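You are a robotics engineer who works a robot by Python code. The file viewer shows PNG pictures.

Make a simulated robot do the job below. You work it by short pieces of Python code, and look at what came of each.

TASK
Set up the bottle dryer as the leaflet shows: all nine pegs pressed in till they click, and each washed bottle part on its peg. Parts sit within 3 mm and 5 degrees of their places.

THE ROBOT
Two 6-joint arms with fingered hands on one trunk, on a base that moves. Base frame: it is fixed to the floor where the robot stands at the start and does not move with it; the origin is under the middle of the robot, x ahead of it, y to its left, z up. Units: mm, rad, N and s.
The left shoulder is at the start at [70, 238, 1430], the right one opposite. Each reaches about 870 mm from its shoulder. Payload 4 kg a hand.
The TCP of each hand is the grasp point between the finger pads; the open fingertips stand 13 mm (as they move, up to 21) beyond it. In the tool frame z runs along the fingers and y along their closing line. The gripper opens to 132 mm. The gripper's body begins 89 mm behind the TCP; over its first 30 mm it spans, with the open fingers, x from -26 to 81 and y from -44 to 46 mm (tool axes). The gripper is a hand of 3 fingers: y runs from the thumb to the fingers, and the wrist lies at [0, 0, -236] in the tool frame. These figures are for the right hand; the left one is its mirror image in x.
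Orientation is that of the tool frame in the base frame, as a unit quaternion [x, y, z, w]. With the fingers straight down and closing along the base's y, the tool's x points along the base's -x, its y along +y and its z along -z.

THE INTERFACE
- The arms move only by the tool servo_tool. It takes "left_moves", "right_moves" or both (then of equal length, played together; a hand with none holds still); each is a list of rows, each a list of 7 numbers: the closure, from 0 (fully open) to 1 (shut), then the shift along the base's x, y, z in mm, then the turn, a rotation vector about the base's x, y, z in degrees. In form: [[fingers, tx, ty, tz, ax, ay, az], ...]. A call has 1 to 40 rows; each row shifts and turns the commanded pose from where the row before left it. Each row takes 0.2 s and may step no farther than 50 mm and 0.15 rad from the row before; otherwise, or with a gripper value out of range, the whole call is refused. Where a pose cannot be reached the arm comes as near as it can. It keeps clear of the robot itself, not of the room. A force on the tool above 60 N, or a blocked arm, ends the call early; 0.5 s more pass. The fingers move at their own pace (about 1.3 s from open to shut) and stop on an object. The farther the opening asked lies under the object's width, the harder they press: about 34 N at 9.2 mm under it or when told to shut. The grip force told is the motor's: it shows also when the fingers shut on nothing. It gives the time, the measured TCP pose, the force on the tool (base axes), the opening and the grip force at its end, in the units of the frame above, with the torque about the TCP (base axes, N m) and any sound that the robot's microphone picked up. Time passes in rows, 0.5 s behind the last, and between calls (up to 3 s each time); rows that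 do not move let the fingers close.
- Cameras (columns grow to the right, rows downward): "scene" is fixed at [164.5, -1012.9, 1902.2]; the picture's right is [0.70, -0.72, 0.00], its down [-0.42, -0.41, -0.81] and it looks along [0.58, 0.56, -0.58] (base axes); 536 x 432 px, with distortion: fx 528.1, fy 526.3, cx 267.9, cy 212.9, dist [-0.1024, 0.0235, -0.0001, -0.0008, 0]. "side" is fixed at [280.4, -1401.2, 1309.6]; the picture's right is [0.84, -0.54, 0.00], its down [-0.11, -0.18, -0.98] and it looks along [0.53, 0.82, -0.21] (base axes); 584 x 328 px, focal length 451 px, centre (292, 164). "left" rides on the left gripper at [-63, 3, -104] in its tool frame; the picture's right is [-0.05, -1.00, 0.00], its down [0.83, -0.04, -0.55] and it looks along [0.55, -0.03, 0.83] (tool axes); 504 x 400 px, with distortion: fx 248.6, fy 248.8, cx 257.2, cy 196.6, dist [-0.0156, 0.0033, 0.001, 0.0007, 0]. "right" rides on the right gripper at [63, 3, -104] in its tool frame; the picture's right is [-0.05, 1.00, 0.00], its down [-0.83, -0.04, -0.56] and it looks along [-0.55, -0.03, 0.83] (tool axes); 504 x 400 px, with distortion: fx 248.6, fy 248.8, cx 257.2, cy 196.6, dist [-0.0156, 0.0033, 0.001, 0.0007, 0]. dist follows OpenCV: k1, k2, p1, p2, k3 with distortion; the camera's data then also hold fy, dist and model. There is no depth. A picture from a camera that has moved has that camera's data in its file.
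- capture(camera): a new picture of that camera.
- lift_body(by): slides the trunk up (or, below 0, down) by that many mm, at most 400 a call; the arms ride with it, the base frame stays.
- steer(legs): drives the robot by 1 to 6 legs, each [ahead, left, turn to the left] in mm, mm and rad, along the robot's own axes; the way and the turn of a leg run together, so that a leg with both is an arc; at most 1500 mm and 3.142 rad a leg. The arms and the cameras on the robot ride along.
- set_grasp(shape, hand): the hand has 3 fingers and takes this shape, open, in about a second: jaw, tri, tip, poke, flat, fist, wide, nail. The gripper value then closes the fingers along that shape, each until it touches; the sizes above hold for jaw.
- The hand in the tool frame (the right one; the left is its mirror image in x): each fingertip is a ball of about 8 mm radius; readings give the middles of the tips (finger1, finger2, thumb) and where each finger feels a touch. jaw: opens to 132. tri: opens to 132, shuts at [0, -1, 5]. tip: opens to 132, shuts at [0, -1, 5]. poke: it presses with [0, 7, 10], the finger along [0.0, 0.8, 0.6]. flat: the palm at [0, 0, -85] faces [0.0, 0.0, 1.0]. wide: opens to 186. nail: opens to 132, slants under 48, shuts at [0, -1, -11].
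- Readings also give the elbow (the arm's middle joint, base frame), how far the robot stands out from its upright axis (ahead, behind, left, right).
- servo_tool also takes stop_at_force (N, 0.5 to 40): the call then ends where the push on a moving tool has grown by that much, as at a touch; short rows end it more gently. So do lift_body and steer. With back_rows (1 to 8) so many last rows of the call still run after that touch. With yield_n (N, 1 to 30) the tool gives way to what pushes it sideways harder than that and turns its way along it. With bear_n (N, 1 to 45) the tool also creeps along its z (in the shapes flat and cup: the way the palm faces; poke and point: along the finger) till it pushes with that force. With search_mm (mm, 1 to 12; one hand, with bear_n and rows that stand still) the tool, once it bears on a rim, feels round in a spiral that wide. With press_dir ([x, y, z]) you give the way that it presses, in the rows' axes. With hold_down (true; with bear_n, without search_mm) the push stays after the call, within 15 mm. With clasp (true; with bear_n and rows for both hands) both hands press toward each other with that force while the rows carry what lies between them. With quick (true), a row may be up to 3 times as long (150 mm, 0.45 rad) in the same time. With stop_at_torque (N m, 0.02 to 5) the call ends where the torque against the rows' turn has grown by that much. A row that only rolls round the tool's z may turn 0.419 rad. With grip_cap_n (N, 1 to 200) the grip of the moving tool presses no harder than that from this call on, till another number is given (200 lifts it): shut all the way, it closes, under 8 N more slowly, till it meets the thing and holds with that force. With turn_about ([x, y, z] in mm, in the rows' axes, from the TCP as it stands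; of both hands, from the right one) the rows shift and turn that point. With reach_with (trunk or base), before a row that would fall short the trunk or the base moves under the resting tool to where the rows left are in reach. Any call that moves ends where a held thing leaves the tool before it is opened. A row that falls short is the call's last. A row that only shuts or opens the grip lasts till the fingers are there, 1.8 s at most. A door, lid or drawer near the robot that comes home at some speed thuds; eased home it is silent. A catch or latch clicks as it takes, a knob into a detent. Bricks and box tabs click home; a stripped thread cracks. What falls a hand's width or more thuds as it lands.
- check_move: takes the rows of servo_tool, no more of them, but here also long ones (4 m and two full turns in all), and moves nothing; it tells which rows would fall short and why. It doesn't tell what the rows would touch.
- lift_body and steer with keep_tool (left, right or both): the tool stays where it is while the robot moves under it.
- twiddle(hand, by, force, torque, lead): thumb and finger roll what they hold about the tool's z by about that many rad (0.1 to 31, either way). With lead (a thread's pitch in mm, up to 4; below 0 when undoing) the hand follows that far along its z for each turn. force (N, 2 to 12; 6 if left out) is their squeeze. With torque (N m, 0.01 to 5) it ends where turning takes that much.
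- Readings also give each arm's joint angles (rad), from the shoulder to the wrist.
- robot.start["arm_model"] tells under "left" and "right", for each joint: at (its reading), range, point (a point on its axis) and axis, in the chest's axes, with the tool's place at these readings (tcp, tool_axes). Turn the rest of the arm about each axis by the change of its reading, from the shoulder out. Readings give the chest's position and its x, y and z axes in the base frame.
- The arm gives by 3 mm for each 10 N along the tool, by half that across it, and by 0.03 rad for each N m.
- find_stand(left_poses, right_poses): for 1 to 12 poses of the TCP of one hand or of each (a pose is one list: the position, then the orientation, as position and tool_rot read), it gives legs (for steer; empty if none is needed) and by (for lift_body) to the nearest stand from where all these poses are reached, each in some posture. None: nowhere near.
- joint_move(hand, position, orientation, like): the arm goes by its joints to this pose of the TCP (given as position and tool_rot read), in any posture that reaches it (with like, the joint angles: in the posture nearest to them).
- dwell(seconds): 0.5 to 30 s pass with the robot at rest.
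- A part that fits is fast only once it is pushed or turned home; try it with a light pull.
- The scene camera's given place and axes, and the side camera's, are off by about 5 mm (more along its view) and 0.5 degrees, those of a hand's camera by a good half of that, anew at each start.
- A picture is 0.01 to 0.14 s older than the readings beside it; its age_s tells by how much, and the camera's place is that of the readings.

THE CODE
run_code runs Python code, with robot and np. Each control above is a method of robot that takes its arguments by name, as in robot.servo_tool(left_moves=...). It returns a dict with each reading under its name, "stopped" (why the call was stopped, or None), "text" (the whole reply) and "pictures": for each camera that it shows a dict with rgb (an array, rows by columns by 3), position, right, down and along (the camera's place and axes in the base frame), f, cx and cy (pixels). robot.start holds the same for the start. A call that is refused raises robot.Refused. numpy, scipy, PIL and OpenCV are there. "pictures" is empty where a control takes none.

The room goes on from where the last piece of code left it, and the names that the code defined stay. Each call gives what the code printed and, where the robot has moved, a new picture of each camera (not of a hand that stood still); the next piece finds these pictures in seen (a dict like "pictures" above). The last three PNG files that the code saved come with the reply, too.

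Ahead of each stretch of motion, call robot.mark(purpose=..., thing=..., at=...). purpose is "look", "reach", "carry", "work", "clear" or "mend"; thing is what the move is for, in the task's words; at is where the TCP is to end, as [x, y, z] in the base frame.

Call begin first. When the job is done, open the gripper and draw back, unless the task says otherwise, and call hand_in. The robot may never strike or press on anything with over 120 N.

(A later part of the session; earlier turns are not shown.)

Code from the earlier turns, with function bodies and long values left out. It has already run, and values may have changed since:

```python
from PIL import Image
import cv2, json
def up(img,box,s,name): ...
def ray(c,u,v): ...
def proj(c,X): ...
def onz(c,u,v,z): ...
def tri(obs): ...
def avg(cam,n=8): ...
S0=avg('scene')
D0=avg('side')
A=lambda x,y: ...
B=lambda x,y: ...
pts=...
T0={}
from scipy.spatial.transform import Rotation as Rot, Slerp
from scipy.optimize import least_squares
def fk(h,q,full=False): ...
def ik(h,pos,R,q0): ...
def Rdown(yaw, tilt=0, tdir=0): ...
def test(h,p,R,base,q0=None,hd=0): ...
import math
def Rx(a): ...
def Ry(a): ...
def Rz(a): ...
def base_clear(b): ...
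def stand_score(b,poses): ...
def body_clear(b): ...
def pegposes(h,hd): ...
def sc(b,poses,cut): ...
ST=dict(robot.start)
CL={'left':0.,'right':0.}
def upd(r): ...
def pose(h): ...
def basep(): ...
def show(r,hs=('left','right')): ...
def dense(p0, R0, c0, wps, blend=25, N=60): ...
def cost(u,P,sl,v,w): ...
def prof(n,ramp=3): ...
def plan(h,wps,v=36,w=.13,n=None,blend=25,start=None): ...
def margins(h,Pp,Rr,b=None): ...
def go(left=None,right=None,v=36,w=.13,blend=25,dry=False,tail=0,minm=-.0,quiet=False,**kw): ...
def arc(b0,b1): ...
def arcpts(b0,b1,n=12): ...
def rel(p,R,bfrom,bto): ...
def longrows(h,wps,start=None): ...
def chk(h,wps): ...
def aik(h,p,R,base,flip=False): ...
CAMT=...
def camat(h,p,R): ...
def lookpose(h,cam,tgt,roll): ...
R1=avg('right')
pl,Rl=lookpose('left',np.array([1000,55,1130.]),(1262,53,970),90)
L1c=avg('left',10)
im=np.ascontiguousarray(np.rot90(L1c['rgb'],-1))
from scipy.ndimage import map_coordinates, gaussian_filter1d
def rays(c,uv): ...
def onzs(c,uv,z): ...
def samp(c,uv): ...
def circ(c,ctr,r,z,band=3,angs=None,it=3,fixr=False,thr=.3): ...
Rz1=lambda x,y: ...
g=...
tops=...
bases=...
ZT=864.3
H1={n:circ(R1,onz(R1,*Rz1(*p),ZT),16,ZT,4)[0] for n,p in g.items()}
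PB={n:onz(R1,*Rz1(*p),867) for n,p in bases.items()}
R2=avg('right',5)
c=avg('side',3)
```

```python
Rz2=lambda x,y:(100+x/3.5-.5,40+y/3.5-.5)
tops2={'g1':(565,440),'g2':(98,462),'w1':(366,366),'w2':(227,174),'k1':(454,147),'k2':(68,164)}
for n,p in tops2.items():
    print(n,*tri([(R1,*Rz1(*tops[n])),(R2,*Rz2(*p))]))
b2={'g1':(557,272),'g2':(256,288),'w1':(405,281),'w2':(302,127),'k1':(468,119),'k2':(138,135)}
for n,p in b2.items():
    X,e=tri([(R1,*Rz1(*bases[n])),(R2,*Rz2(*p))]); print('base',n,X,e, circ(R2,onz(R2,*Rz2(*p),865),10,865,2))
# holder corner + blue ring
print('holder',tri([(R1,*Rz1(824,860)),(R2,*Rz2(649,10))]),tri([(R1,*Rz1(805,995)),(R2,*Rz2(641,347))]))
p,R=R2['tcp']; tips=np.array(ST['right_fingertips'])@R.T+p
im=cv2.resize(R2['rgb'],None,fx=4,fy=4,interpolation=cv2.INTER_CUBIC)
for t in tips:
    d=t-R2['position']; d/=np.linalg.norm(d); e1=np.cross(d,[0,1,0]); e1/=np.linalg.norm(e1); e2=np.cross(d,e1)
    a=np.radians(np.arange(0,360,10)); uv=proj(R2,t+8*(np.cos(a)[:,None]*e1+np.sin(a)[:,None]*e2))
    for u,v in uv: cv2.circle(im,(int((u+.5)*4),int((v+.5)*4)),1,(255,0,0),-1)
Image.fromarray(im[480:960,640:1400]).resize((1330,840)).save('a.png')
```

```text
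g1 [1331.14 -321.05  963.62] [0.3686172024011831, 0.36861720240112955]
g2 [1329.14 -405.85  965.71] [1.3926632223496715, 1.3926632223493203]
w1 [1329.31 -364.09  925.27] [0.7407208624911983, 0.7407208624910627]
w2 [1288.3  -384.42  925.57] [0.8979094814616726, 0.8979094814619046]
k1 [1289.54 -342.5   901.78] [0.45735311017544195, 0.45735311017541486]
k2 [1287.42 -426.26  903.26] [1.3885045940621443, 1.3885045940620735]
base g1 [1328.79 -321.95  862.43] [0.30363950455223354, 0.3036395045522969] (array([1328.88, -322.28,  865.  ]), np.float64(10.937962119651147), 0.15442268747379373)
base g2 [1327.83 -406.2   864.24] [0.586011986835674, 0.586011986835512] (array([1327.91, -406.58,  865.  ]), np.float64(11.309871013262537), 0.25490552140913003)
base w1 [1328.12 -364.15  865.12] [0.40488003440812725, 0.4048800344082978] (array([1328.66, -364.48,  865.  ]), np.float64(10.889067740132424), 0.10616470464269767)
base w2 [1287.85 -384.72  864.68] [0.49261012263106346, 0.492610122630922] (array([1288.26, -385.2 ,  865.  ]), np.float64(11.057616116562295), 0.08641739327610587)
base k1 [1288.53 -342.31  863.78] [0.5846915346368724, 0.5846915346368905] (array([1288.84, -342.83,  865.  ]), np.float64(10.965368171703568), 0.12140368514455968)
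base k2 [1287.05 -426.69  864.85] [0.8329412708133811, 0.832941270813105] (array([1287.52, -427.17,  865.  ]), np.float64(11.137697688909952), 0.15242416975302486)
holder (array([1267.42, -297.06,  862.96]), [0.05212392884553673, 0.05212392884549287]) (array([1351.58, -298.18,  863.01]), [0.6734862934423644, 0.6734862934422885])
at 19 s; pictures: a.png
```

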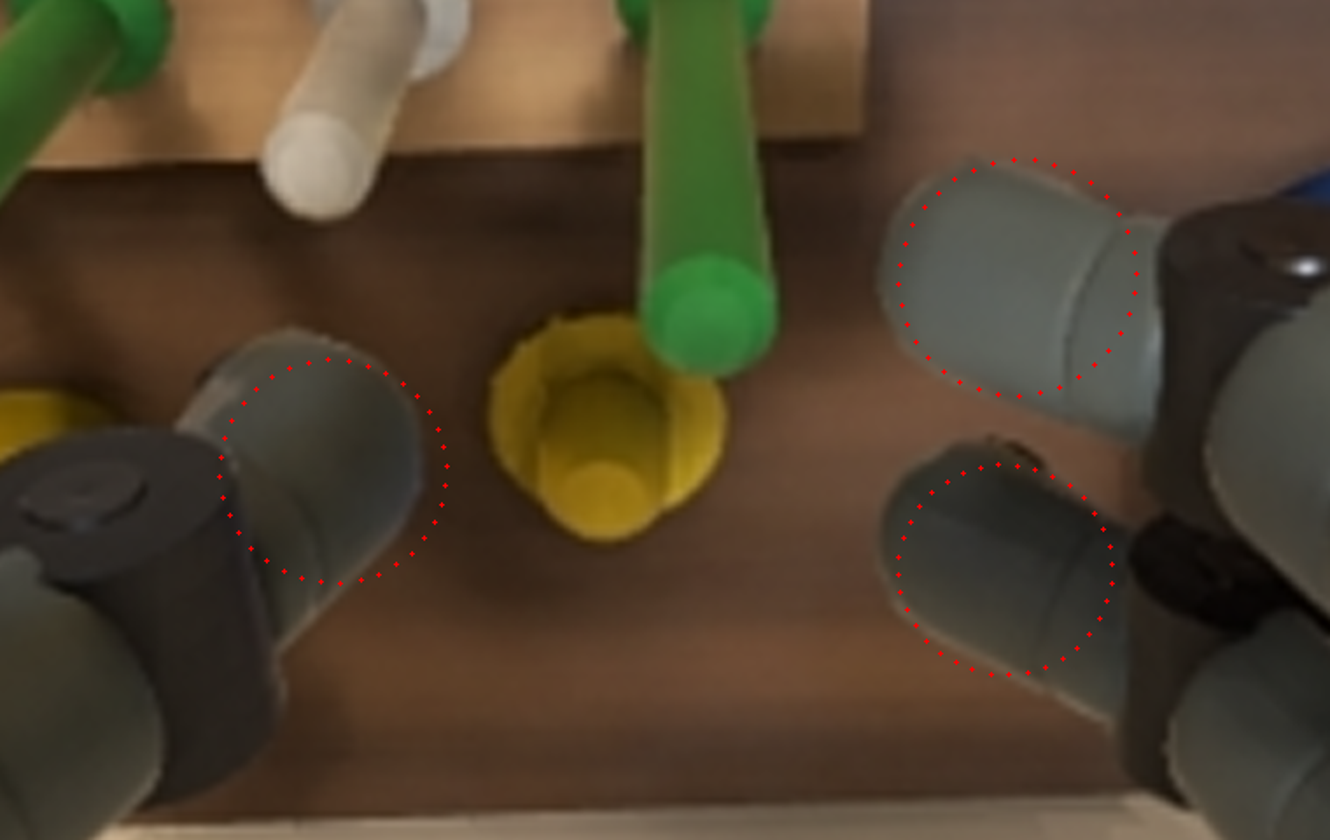

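```python
def grip(h,c,cap=None,n=1,**kw):
    if cap is not None: kw['grip_cap_n']=cap
    r=upd(robot.servo_tool(**{h+'_moves':[[c,0,0,0,0,0,0]]*n},**kw)); CL[h]=c; return r
def extra(r):
    return [l for l in r['text'].split('\n') if any(w in l.lower() for w in('touch','sound','click','heard','stop','search','feel','went','mean'))]
tgt=np.array([1330.7,-323.7,932])
r=go(right=[((*tgt[:2],975),Rdown(0),.8),(tgt,Rdown(0),.8)],v=22,blend=8)
r=grip('right',1,cap=25); show(r,['right']); print(r['text'])
R3=avg('right',3); R3['tcp']=pose('right'); up(R3['rgb'],(130,20,390,300),4,'a.png')
```

```text
right rows 6 min margin -0.049 at 5 q end None elbow None
t 21.2 stopped: None base [ 589.9 -341.4   40.7 1490. ]
  right [1331.  -321.3  933.2] z [0.002, -0.004, -1.0] x [-1.0, -0.004, -0.002] F [0.5, 0.4, -0.1] M [-0.01, 0.0, 0.0] gap 27.4 grip 0.1
     q [0.756, 0.38, 0.0, 0.466, 0.284, -1.267, -1.216] tips [[12.4, 21.3, 4.9], [-12.2, 21.6, 5.1], [0.0, -22.4, 3.9]]
  + right joints allow a turn about the tool's z of [4.189, -1.745]
t 22.7 stopped: None base [ 589.9 -341.4   40.7 1490. ]
  right [1330.5 -321.8  934.1] z [0.002, 0.0, -1.0] x [-1.0, -0.006, -0.002] F [0.0, 0.5, -0.8] M [0.01, 0.04, 0.0] gap 0.1 grip 19.9
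     q [0.747, 0.382, 0.0, 0.478, 0.29, -1.269, -1.216] tips [[11.4, 10.2, 6.1], [-11.9, -0.6, 0.9], [-0.7, -5.7, 3.1]]
  + left_mean force [0.15, -0.07, -0.07]
  + right_mean force [-0.11, 0.11, 0.02]
  + right_touch [[7.2, 7.5, 5.3], None, [-0.7, 0.4, 3.3]]
  + right joints allow a turn about the tool's z of [4.189, -1.745]
time: 22.7
left_position: [1103.0, 48.5, 1064.6]
left_tool_rot: [0.706, 0.468, 0.161, 0.505]
left_ft_force: [-0.4, 0.3, 0.3]
left_mean force: [0.15, -0.07, -0.07]
left_moment: [-0.02, 0.01, 0.01]
left_finger_gap: 131.7
left_finger_force: 0.0
left_shape: jaw
left_fingertips: [[-12.6, 73.6, 5.1], [11.8, 74.0, 5.4], [-0.2, -74.7, 4.1]]
left_joint angles: [0.702, -0.115, 0.0, 0.648, 1.075, -1.23, -1.379]
left_elbow: [687.3, 7.6, 1265.8]
right_position: [1330.5, -321.8, 934.1]
right_tool_rot: [-0.003, 1.0, 0.0, 0.001]
right_ft_force: [0.0, 0.5, -0.8]
right_mean force: [-0.11, 0.11, 0.02]
right_moment: [0.01, 0.04, 0.0]
right_finger_gap: 0.1
right_finger_force: 19.9
right_shape: tri
right_fingertips: [[11.4, 10.2, 6.1], [-11.9, -0.6, 0.9], [-0.7, -5.7, 3.1]]
right_touch: [[7.2, 7.5, 5.3], -, [-0.7, 0.4, 3.3]]
right_joint angles: [0.747, 0.382, 0.0, 0.478, 0.29, -1.269, -1.216]
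right_elbow: [1050.7, -421.2, 1294.3]
right joints allow a turn about the tool's z of: [4.189, -1.745]
trunk travel left (down, up): [-936.0, 4.0]
robot x, y, heading: [589.9, -341.4, 0.711]
stands out: [690.0, 257.0, 297.0, 516.0]
chest position: [596.9, -338.3, 1490.0]
chest axes: [[0.7565, 0.654, -0.0034], [-0.654, 0.7565, 0.0009], [0.0032, 0.0015, 1.0]]
at 23 s; pictures: scene, right, side, a.png
```

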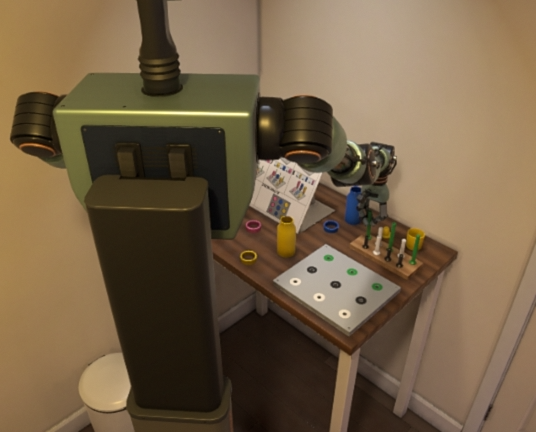

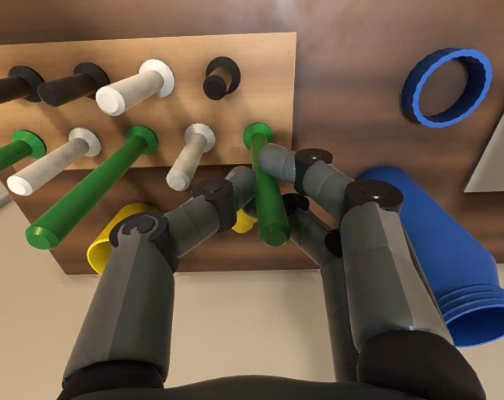

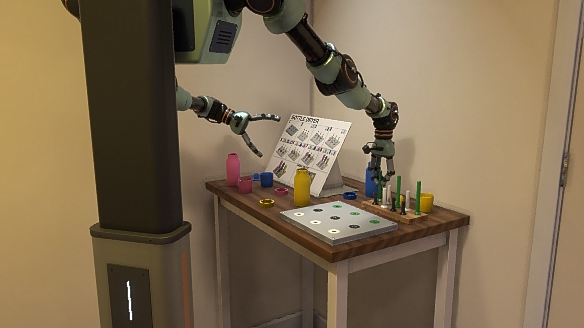

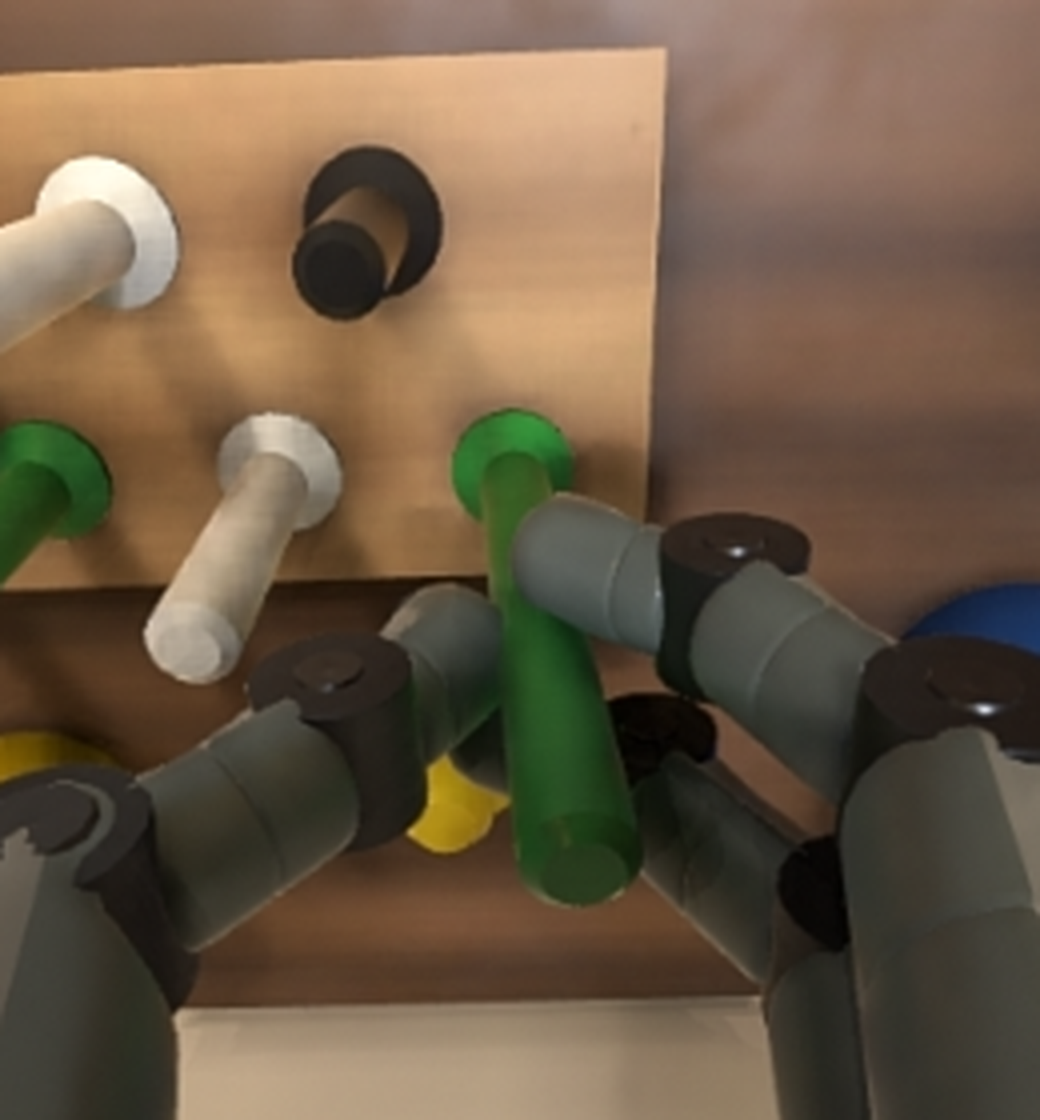

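```python
Rz3=lambda x,y:(130+x/4-.5,20+y/4-.5)
p,R=R3['tcp']
Xb=circ(R3,onz(R3,*Rz3(514,466),865),11,865,2,angs=np.r_[90:271:6]); print(Xb, R.T@(Xb[0]-p))
Xt=onz(R3,*Rz3(585,875),965); print(Xt,R.T@(Xt-p))
for n,q in {'w1':(193,652),'k1':(337,264)}.items():
    print(n,tri([(R1,*Rz1(*tops[n])),(R3,*Rz3(*q))]))
o,ra=ray(R3,*Rz3(514,850)); o,rb=ray(R3,*Rz3(642,850)); print('dia',np.linalg.norm(ra-rb)*np.linalg.norm(onz(R3,*Rz3(578,850),962)-o))
c=avg('side',4); up(c['rgb'],(355,140,415,220),12,'a.png')
c=avg('scene',4); up(c['rgb'],(345,185,405,265),12,'b.png')
```

```text
(array([1332.1, -322.1,  865. ]), np.float64(10.861405127212352), 0.0784672802558477) [-1.46 -0.31 69.1 ]
[1337.52 -315.15  965.  ] [ -7.12   6.61 -30.89]
w1 (array([1333.45, -364.09,  923.05]), [1.0964418956204716, 1.0964418956204753])
k1 (array([1290.48, -342.28,  901.01]), [0.36928643288675317, 0.36928643288688834])
dia 12.961046441451371
at 23 s; pictures: a.png, b.png
```

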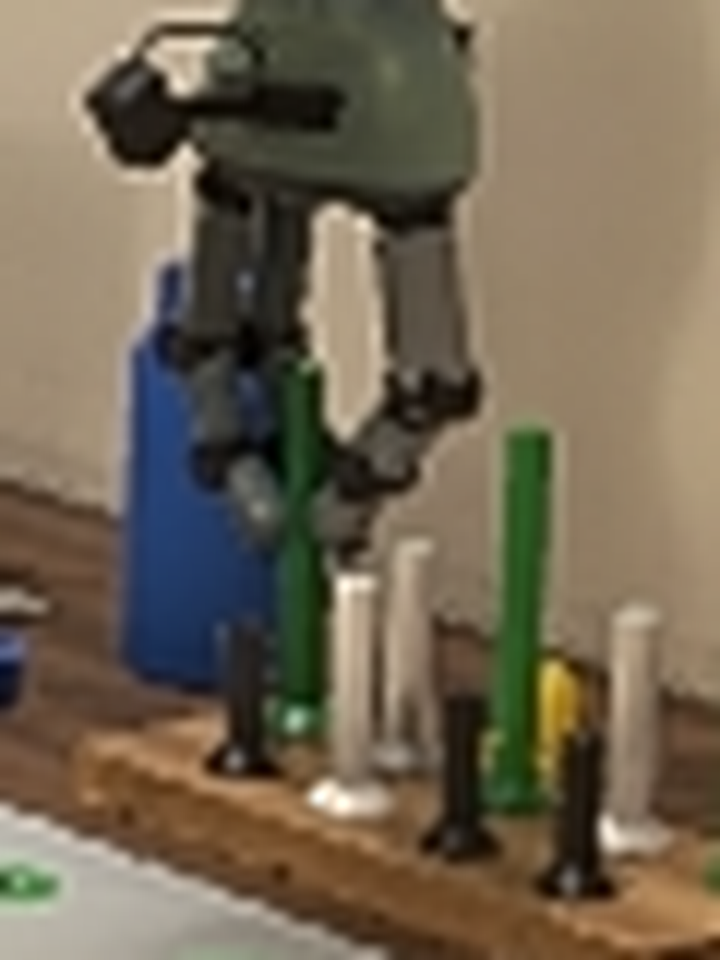

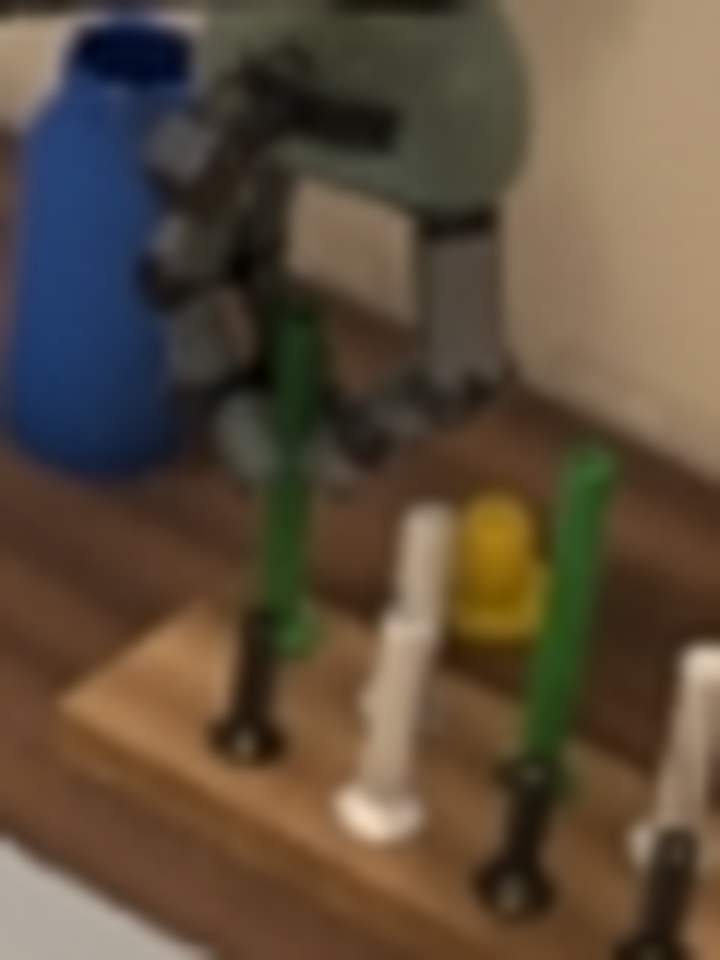

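```python
for n in ['k1','w2','k2','w1','g2','g1']:
    for zz in (865,):
        a=circ(R2,onz(R2,*Rz2(*b2[n]),zz),11,zz,1.5,fixr=True); b_=circ(R3,a[0],11,zz,4,fixr=True); print(n,a[0],round(a[2],2),b_[0],round(b_[2],2),b_[0]-a[0])
for c in (R1,R2,R3):
    p,R=c['tcp']; print(R.T@(c['position']-p),np.round(R.T@c['along'],4).tolist(),np.round(R.T@c['right'],4).tolist())
print(tri([(R1,*Rz1(824,860)),(R2,*Rz2(649,10)),(R3,*Rz3(666,47))]),[onz(c,*q,863) for c,q in [(R1,Rz1(824,860)),(R2,Rz2(649,10)),(R3,Rz3(666,47))]])
for h in ('right',):
    q=ST[h+'_joint angles']; p,R=fk(h,q); Cx=np.array(ST['chest axes']).T; print(Cx@p+ST['chest position'],ST[h+'_position'])
```

```text
k1 [1288.87 -342.85  865.  ] 0.13 [1291.   -342.24  865.  ] 0.05 [2.14 0.61 0.  ]
w2 [1288.23 -385.18  865.  ] 0.09 [1290.33 -384.91  865.  ] 0.07 [2.1  0.27 0.  ]
k2 [1287.48 -427.11  865.  ] 0.18 [1289.44 -426.69  865.  ] 0.2 [1.96 0.42 0.  ]
w1 [1328.73 -364.56  865.  ] 0.12 [1331.19 -364.25  865.  ] 0.08 [2.45 0.31 0.  ]
g2 [1327.78 -406.27  865.  ] 0.18 [1330.02 -406.    865.  ] 0.2 [2.24 0.27 0.  ]
g1 [1328.94 -322.27  865.  ] 0.18 [1332.36 -322.15  865.  ] 0.14 [3.42 0.12 0.  ]
[  62.83    4.3  -104.93] [-0.5522, -0.0287, 0.8332] [-0.0538, 0.9986, -0.0013]
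[  64.05    3.63 -103.91] [-0.5533, -0.0279, 0.8325] [-0.0481, 0.9989, 0.0015]
[  61.88    2.97 -104.02] [-0.5542, -0.0303, 0.8319] [-0.0537, 0.9986, 0.0007]
(array([1268.47, -296.68,  861.83]), [0.10553050279389527, 1.0480055499712968, 1.042140568212855]) [array([1267.39, -297.13,  863.  ]), array([1267.41, -297.02,  863.  ]), array([1269.45, -296.51,  863.  ])]
[1328.59 -323.4   935.5 ] [1330.5, -321.8, 934.1]
at 23 s; pictures: none, as the robot has not moved
```

```python
CAMT['right']=dict(p=np.array([63.1,3.6,-103.9]),right=np.array([-.0516,.9987,.0008]),down=None,along=np.array([-.5537,-.0293,.8322]))
def fixax(t):
    a=t['along']/np.linalg.norm(t['along']); r=t['right']-a*(a@t['right']); r/=np.linalg.norm(r); t.update(along=a,right=r,down=np.cross(a,r))
fixax(CAMT['right'])
OFF={'right':np.array([0,1.5,0]),'left':np.zeros(3)}
def hcam(h,n=3):
    c=avg(h,n); p,R=pose(h); c['tcp']=(p,R); c['raw']={k:c[k].copy() for k in('position','right','down','along')}
    m=camat(h,p,R)
    for k in('position','right','along'): c[k]=(c[k]+m[k])/2
    fixax(c); c['position']=c['position']+R@OFF[h]
    # best estimate of the tool pose from both readings
    t=CAMT[h]; Rb=np.stack([c['right'],c['down'],c['along']],1)@np.stack([t['right'],t['down'],t['along']],1).T
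    c['tool']=(c['position']-Rb@(t['p']+OFF[h]),Rb); return c
def toolcam(h,c):
    d=dict(c); t=CAMT[h]; d.update(position=t['p']+OFF[h],right=t['right'],down=t['down'],along=t['along']); return d
robot.mark(purpose="carry",thing="green peg",at=[1167,-296,935])
r=upd(robot.servo_tool(right_moves=[[1,0,-2,0,0,0,0],[1,0,-2,1,0,0,0],[1,0,0,6,0,0,0],[1,0,0,10,0,0,0],[1,0,0,15,0,0,0],[1,0,0,15,0,0,0],[1,0,0,10,0,0,0]])); show(r,['right'])
R4=hcam('right'); up(R4['rgb'],(170,70,350,280),5,'a.png')
c=avg('side',4); up(c['rgb'],(355,125,415,215),11,'b.png')
```

```text
t 25.2 stopped: None base [ 589.9 -341.4   40.7 1490. ]
  right [1331.  -326.7  991.2] z [0.002, 0.0, -1.0] x [-1.0, -0.006, -0.002] F [-0.4, -0.2, -0.9] M [-0.01, 0.02, 0.01] gap 0.1 grip 17.4
     q [0.627, 0.435, 0.0, 0.85, 0.347, -1.52, -1.145] tips [[12.0, 11.2, 5.3], [-11.3, -0.8, 2.0], [-0.8, -5.0, 3.7]]
  + right_touch [[7.3, 8.9, 5.6], None, [-1.5, 0.2, 2.0]]
  + right joints allow a turn about the tool's z of [4.014, -1.745]
at 25 s; pictures: scene, right, side, a.png, b.png
```

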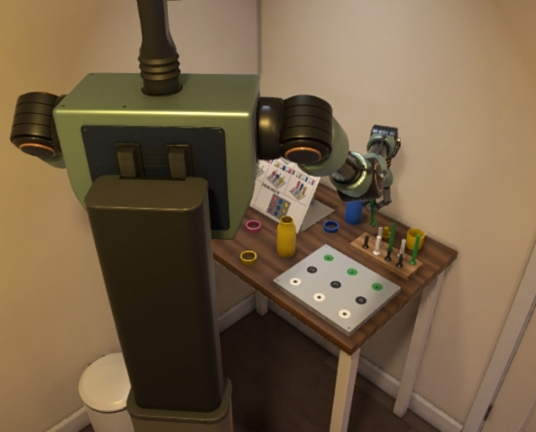

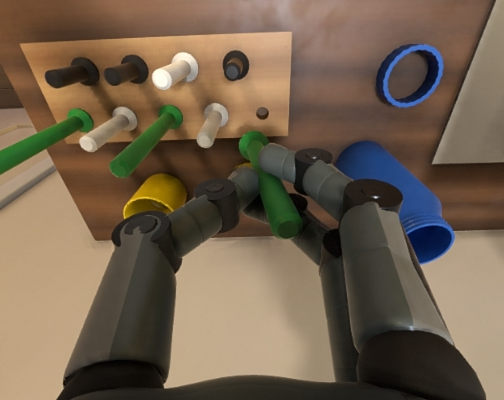

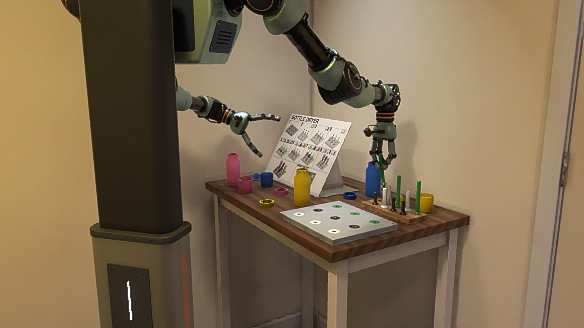

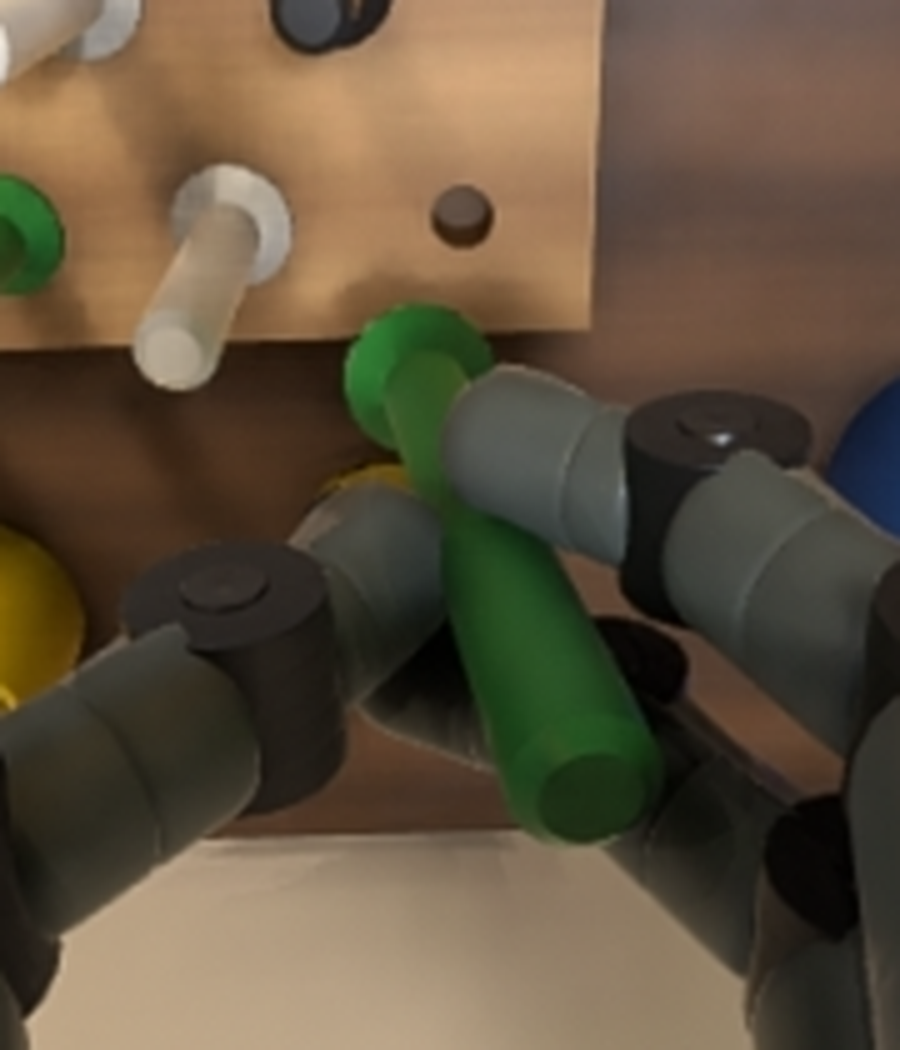

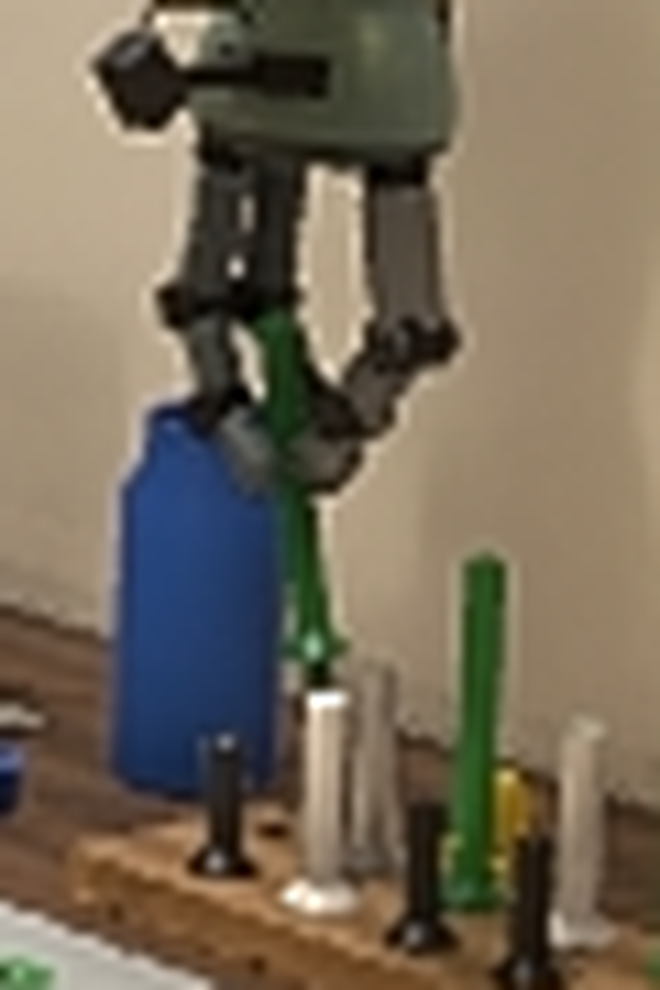

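```python
def corr(c,x):
    Q=Rot.from_rotvec(x[3:6]).as_matrix(); d=dict(c); d['position']=c['position']+x[:3]
    for k in('right','down','along'): d[k]=Q@c[k]
    return d
def hfix(c,h='right'):
    p,R=c['tcp']; m=camat(h,p,R); d=dict(c)
    for k in('position','right','along'): d[k]=(c[k]+m[k])/2
    fixax(d); d['position']=d['position']+R@OFF[h]; return d
R1f,R2f,R3f=hfix(R1),hfix(R2),hfix(R3)
H1={n:circ(R1f,H1[n],16,ZT,3)[0] for n in H1}; print({n:v[:2].round(1).tolist() for n,v in H1.items()})
obs={'scene':[],'side':[]}; KP={}
for n in H1:
    KP[n]=H1[n]
    for cam,c,f,i in (('scene',S0,A,0),('side',D0,B,1)):
        _,u,v=f(*pts[n][i]); X=onz(c,u,v,872); C,r_,e=circ(c,X,16,872,6 if cam=='scene' else 9,it=2,fixr=True); uv=proj(c,C)[0]
        if np.linalg.norm(uv-[u,v])>.8: uv=np.array([u,v])
        obs[cam].append((n,uv))
for n in tops2:
    KP[n]=tri([(R1f,*Rz1(*tops[n])),(R2f,*Rz2(*tops2[n]))])[0]
    obs['scene'].append((n,np.array(A(*pts[n][0])[1:]))); obs['side'].append((n,np.array(B(*pts[n][1])[1:])))
Lr=lambda x,y:((110+y/3.6-.5),399-(x/3.6-.5))
L1f=hfix(L1c,'left')
free={'leaf TR':[(L1f,*Lr(1263,29))],'leaf BR':[(L1f,*Lr(1245,878))],'ringP':[(L1f,418,140)]}
for n in ['tab near L','tab near R','tab far R','botP top','botY top','botB top','capP top','capB top','capY top','ringY','ringB','teatB top','leaf TL']: free[n]=[]
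fn=list(free)
def resid(x):
    cs={'scene':corr(S0,x[:6]),'side':corr(D0,x[6:12])}; r=[x[:3]/5,x[3:6]/.009,x[6:9]/5,x[9:12]/.009]
    for cam in cs:
        for n,uv in obs[cam]: r.append((proj(cs[cam],KP[n])[0]-uv)/(.25 if n in H1 else .5))
    for i,n in enumerate(fn):
        X=x[12+3*i:15+3*i]
        r.append((proj(cs['scene'],X)[0]-A(*pts[n][0])[1:])/.5); r.append((proj(cs['side'],X)[0]-B(*pts[n][1])[1:])/.5)
        for c,u,v in free[n]: r.append((proj(c,X)[0]-[u,v])/2)
    return np.concatenate(r)
s=least_squares(resid,np.r_[np.zeros(12),np.concatenate([T0[n] for n in fn])],loss='soft_l1')
CX={'scene':s.x[:6],'side':s.x[6:12]}; print(CX['scene'][:3],np.degrees(CX['scene'][3:]),CX['side'][:3],np.degrees(CX['side'][3:]),np.sqrt(np.mean(s.fun**2)))
S0c=corr(S0,CX['scene']); D0c=corr(D0,CX['side'])
T1={n:tri([(S0c,*A(*a)[1:]),(D0c,*B(*b)[1:])])[0] for n,(a,b) in pts.items()}
for i,n in enumerate(fn): T1[n]=s.x[12+3*i:15+3*i]
for n in T1: print(n,T1[n].round(1))
def fcam(name,n=4): return corr(avg(name,n),CX[name])
Sx=fcam('scene'); Dx=fcam('side')
up(Sx['rgb'],(350,175,400,235),14,'a.png'); up(Dx['rgb'],(365,140,405,200),14,'b.png')
```

```text
{'wR': [1016.7, -469.7], 'wM': [1018.1, -379.6], 'wL': [1019.3, -290.0], 'kR': [1088.7, -470.8], 'kM': [1089.8, -380.7], 'kL': [1090.9, -291.1], 'gR': [1164.6, -472.0], 'gM': [1165.7, -381.9], 'gL': [1166.5, -292.2]}
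[4.81 2.8  7.27] [-0.01  0.19  0.07] [ 4.35 -0.07  0.18] [0.2  0.59 0.03] 0.7292879619106483
tab near R [ 953.  -543.8  840.7]
tab near L [956.4 315.3 847.6]
tab far R [1488.3 -560.2  844.6]
tray nR [ 975.5 -518.   862.8]
tray nL [ 978.  -240.7  863.4]
tray fL [1212.3 -244.7  863.1]
tray fR [1206.7 -523.7  864. ]
wL [1019.6 -289.1  863.8]
wM [1017.7 -379.8  864.4]
wR [1016.4 -469.6  864.5]
kL [1091.4 -290.5  864.1]
kM [1088.9 -381.6  865.4]
kR [1087.5 -471.5  865.2]
gL [1168.5 -291.3  862.8]
gM [1166.7 -381.8  863.5]
gR [1164.6 -472.1  863.4]
botP top [1040.1  218.5  972.2]
botY top [1117.2 -165.2  970.1]
botB top [1397.2 -215.1  968.7]
capP top [1022.8   81.4  900.3]
capB top [1138.2  119.8  898.7]
capY top [1424.3 -436.8  893.7]
ringP [1128.7   -5.6  860.8]
ringY [1008.3 -107.7  861.5]
ringB [1308.  -190.4  858.8]
teatB top [1158.8  245.2  873.2]
teatY top [1412.  -337.6  874. ]
g1 [1328.3 -321.8  968.9]
g2 [1330.1 -403.7  965.1]
g3 [1329.4 -487.6  965.3]
w1 [1330.7 -360.9  925.3]
w2 [1289.9 -382.3  925.9]
w3 [1329.9 -445.6  924.3]
k1 [1289.6 -341.1  904.6]
k2 [1285.9 -427.2  905.3]
k3 [1285.7 -468.6  906.1]
leaf TL [1363.1  281.7 1109.6]
leaf TR [1353.5 -138.3 1110.8]
leaf BR [1207.3 -135.5  851.4]
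at 25 s; pictures: a.png, b.png
```

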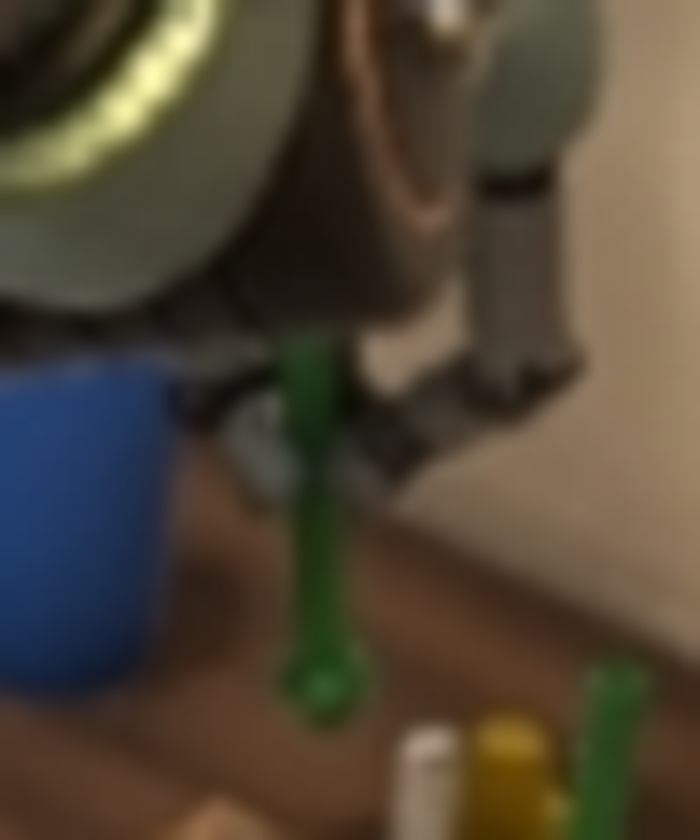

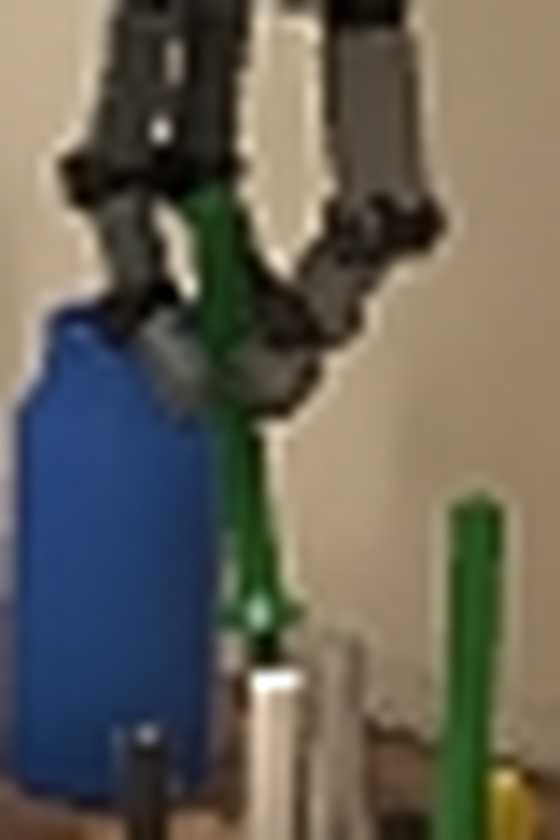

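```python
Z4=lambda x,y:(170+x/5-.5,70+y/5-.5)
zS=lambda x,y:(350+x/14-.5,175+y/14-.5); zD=lambda x,y:(365+x/14-.5,140+y/14-.5)
top,e=tri([(R4,*Z4(592,797)),(Dx,*zD(213,186))]); print(top,e)
fl,e=tri([(R4,*Z4(419,378)),(Dx,*zD(262,618)),(Sx,*zS(325,685))]); print(fl,e)
p,R=R4['tool']; print(p,R.T@(top-p),R.T@(fl-p),np.linalg.norm(top-fl))
ax=(top-fl)/np.linalg.norm(top-fl); print(ax,np.degrees(np.arccos(ax[2])))
print('at grip',R.T@(fl+ax*((p[2]-4-fl[2])/ax[2])-p))
print('holder hole',circ(R4,onz(R4,*Z4(463,216),863),5.5,863,1.5))
```

```text
[1330.87 -313.41 1024.65] [0.4474083973338739, 0.447408397334299]
[1338.61 -328.33  919.92] [0.49472538342355604, 0.8347651094875896, 0.9723329632091983]
[1331.5  -326.53  991.44] [  0.49  13.13 -33.21] [-6.94 -1.85 71.53] 106.06306144153824
[-0.07  0.14  0.99] 9.12187904397727
at grip [-2.15  7.81  4.01]
holder hole (array([1331.28, -320.45,  863.  ]), np.float64(5.771791601949778), 0.1058037353902268)
at 25 s; pictures: none, as the robot has not moved
```

```python
def align(R,a_t,up_=np.array([0,0,1.])):
    a=R@a_t; a/=np.linalg.norm(a); v=np.cross(a,up_); s_=np.linalg.norm(v)
    return (Rot.from_rotvec(v/max(s_,1e-9)*math.atan2(s_,a@up_)).as_matrix()@R)
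fl_t=R.T@(fl-p); ax_t=R.T@ax
Rp=align(Rdown(0),ax_t)
hov=np.array([*H1['gL'][:2],887])-Rp@fl_t; print(hov)
p0=pose('right')[0]
w=[(p0+[-25,8,12],None,1),(hov+[0,0,35],Rp,1),(hov,Rp,1)]
a=go(right=w,dry=True,v=28)
r=go(right=w,v=28)
R5=hcam('right'); Sx=fcam('scene'); Dx=fcam('side')
up(R5['rgb'],(170,70,350,280),5,'a.png')
def crop(c,X,hw,hh,s,name):
    u,v=proj(c,X)[0]; box=(int(u-hw),int(v-hh),int(u-hw)+2*hw,int(v-hh)+2*hh); up(c['rgb'],box,s,name)
    return lambda x,y:(c,box[0]+x/s-.5,box[1]+y/s-.5)
zD=crop(Dx,[*H1['gL'][:2],930],22,32,13,'b.png'); zS=crop(Sx,[*H1['gL'][:2],930],22,32,13,'c.png')
```

```text
[1164.58 -300.5   958.38]
right rows 10 min margin 0.323 at 7 q end [ 0.12  0.39  0.    1.5   0.54 -1.59 -0.88] elbow [ 929. -525. 1200.]
every row is in reach
right fingertips at the last pose, as now bent (base frame): [[1151.0, -288.0, 954.0], [1175.0, -301.0, 954.0], [1163.0, -304.0, 954.0]]
right rows 10 min margin 0.323 at 7 q end [ 0.12  0.39  0.    1.5   0.54 -1.59 -0.88] elbow [ 929. -525. 1200.]
t 28.3 stopped: None base [ 589.9 -341.4   40.7 1490. ]
  right [1164.7 -298.7  958.2] z [-0.071, 0.14, -0.988] x [-0.997, -0.001, 0.072] F [-1.1, 0.4, -1.0] M [0.02, 0.01, 0.0] gap 0.1 grip 17.3
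     q [0.11, 0.394, 0.0, 1.525, 0.546, -1.602, -0.864] tips [[12.7, 10.0, 5.5], [-11.3, -0.8, 2.0], [-0.9, -3.8, 2.1]]
  + right_touch [[6.3, 9.7, 5.3], None, [-1.5, 0.5, 2.7]]
  + right joints allow a turn about the tool's z of [3.84, -2.094]
at 28 s; pictures: scene, right, side, a.png, b.png, c.png
```

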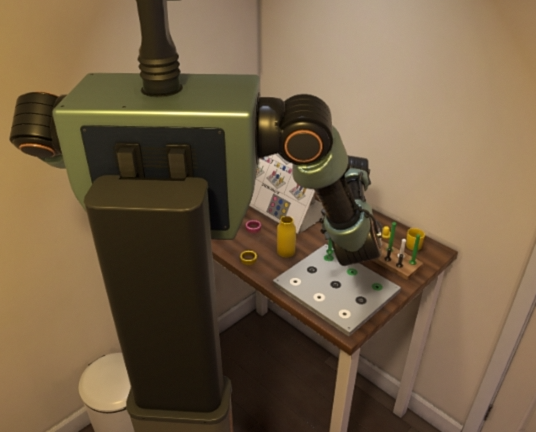

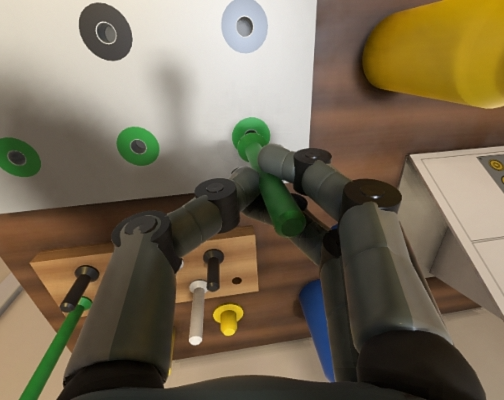

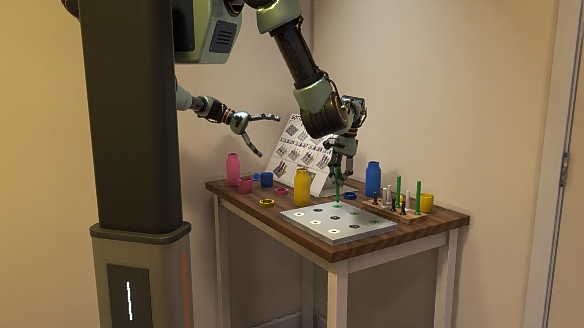

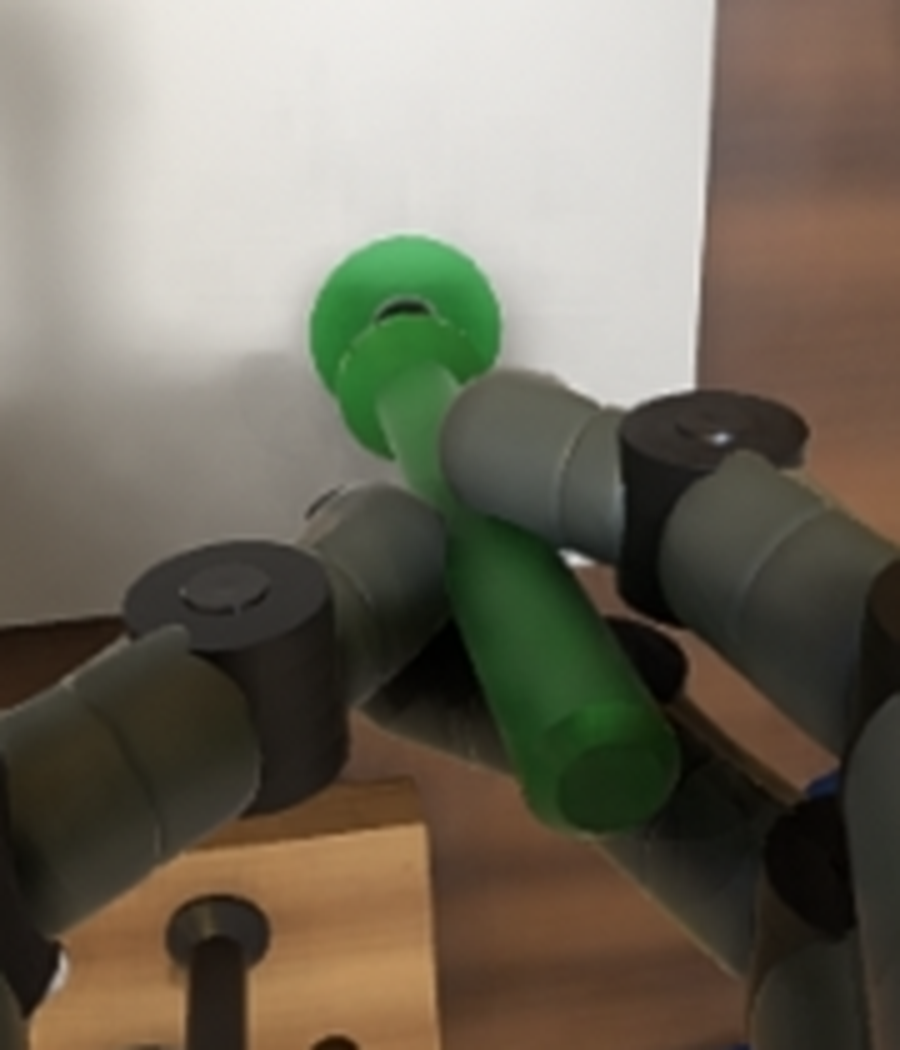

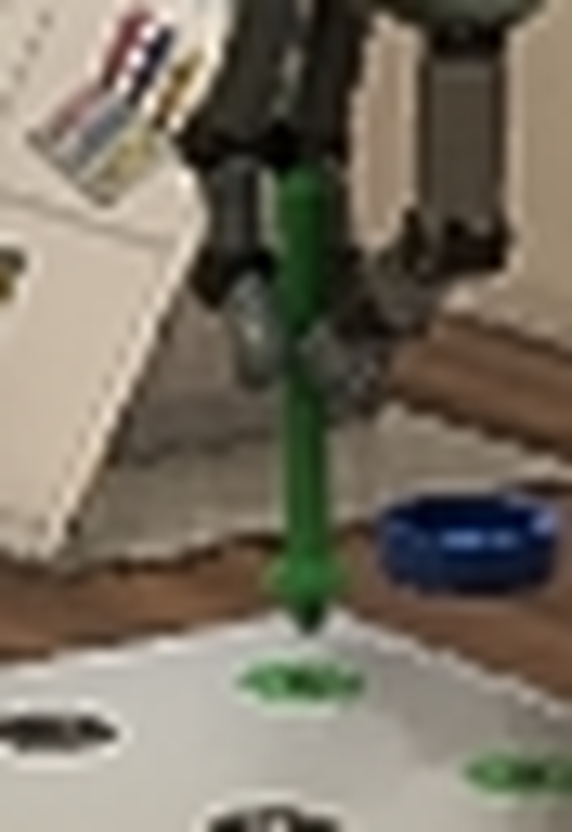

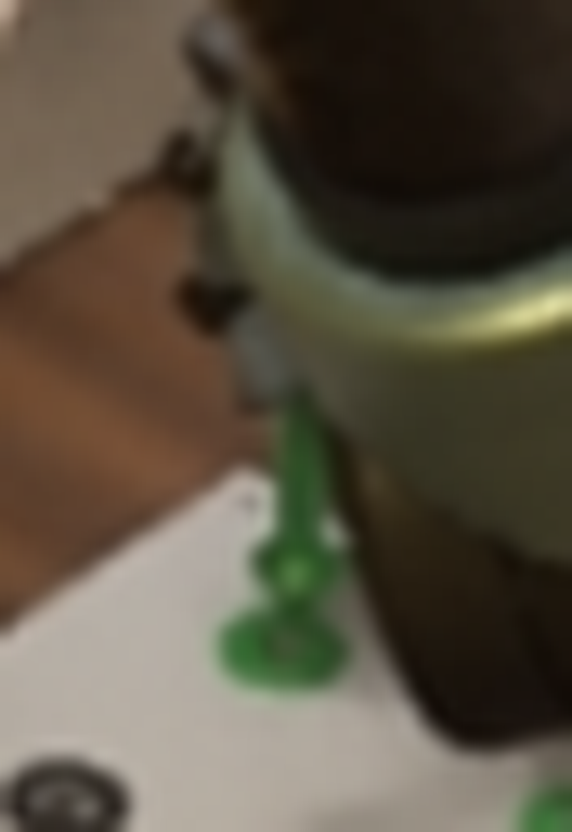

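```python
top,e=tri([(R5,*Z4(608,787)),zD(303,168)]); print(top,e)
fl,e=tri([(R5,*Z4(411,387)),zD(305,585),zS(294,567)]); print(fl,e)
print(circ(R5,onz(R5,*Z4(411,387),fl[2]),11,fl[2],1.5,angs=np.r_[110:300:5]))
hole=circ(R5,H1['gL'],16,ZT,3,angs=np.r_[90:271:5],fixr=True); print(hole,H1['gL'])
for n in ('gM','gR','kM','kL'): print(n,circ(R5,H1[n],16,ZT,3)[0]-H1[n])
ax=(top-fl)/np.linalg.norm(top-fl); print(ax,np.degrees(np.arccos(ax[2])),np.linalg.norm(top-fl))
p,R=R5['tool']; print(p,R.T@(top-p),R.T@(fl-p))
```

```text
[1166.73 -289.9   994.45] [1.3299185529193018, 1.3299185529191886]
[1168.81 -292.41  888.1 ] [0.5524633511865468, 0.40042711897382244, 0.9199799788515063]
(array([1168.53, -291.87,  888.1 ]), np.float64(11.101986460168062), 0.21741484488898344)
(array([1167.75, -289.82,  864.3 ]), 16, 0.09020016145021081) [1166.49 -292.2   864.3 ]
gM [0.64 1.65 0.  ]
gR [0.47 0.82 0.  ]
kM [0.17 1.74 0.  ]
kL [0.51 2.52 0.  ]
[-0.02  0.02  1.  ] 1.7544885529101262 106.39682823110957
[1165.41 -298.9   958.53] [  1.26  13.93 -34.32] [-8.46 -3.34 70.22]
at 28 s; pictures: none, as the robot has not moved
```

```python
robot.mark(purpose="work",thing="green peg",at=[1164,-297,934])
p,R=pose('right'); pb,Rb=R5['tool']
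fl=np.array([1168.6,-292.0,888.1]); fl_t=Rb.T@(fl-pb); ax_t=Rb.T@ax
Rp=align(Rb,ax_t); tgt=np.array([1167.7,-289.9,880])-Rp@fl_t
d=tgt-pb; dr=np.degrees(Rot.from_matrix(Rp@Rb.T).as_rotvec()); print(d,dr)
rows=[[1,d[0],d[1],d[2]/2,*dr],[1,0,0,d[2]/2,0,0,0]]+[[1,0,0,-3,0,0,0]]*6
r=upd(robot.servo_tool(right_moves=[[float(x) for x in k] for k in rows],stop_at_force=5)); show(r,['right']); print(extra(r))
R6=hcam('right'); Dx=fcam('side')
up(R6['rgb'],(170,70,350,280),4,'a.png'); zD=crop(Dx,[*H1['gL'][:2],915],22,30,12,'b.png')
```

```text
[ 0.48  0.44 -8.23] [ 1.35  1.12 -0.  ]
t 30.5 stopped: stopped in row 8 (right hand): the force on the tool changed by as much as was asked; the commanded pose now lies on the row's line, as far along as the tool got base [ 590.  -341.4   40.7 1489.9]
  right [1165.6 -299.8  934.5] z [-0.087, 0.162, -0.983] x [-0.996, -0.001, 0.088] F [0.2, -0.4, -2.0] M [-0.05, -0.04, 0.01] gap 0.1 grip 24.8
     q [0.11, 0.386, 0.0, 1.45, 0.564, -1.534, -0.902] tips [[12.0, 5.4, 4.5], [-12.3, -1.4, 0.9], [0.1, -0.9, 1.0]]
  + right_touch [[6.0, 10.8, -1.0], [-3.6, 15.5, -10.3], [-0.6, 3.2, 1.9]]
  + right joints allow a turn about the tool's z of [3.84, -2.094]
  + stopped in row 8 (right hand) the force on the tool changed by as much as was asked; the commanded pose now lies on the row's line, as far along as the tool got
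['right_touch: [[6.0, 10.8, -1.0], [-3.6, 15.5, -10.3], [-0.6, 3.2, 1.9]]', "stopped in row 8 (right hand): the force on the tool changed by as much as was asked; the commanded pose now lies on the row's line, as far along as the tool got"]
at 31 s; pictures: scene, right, side, a.png, b.png
```

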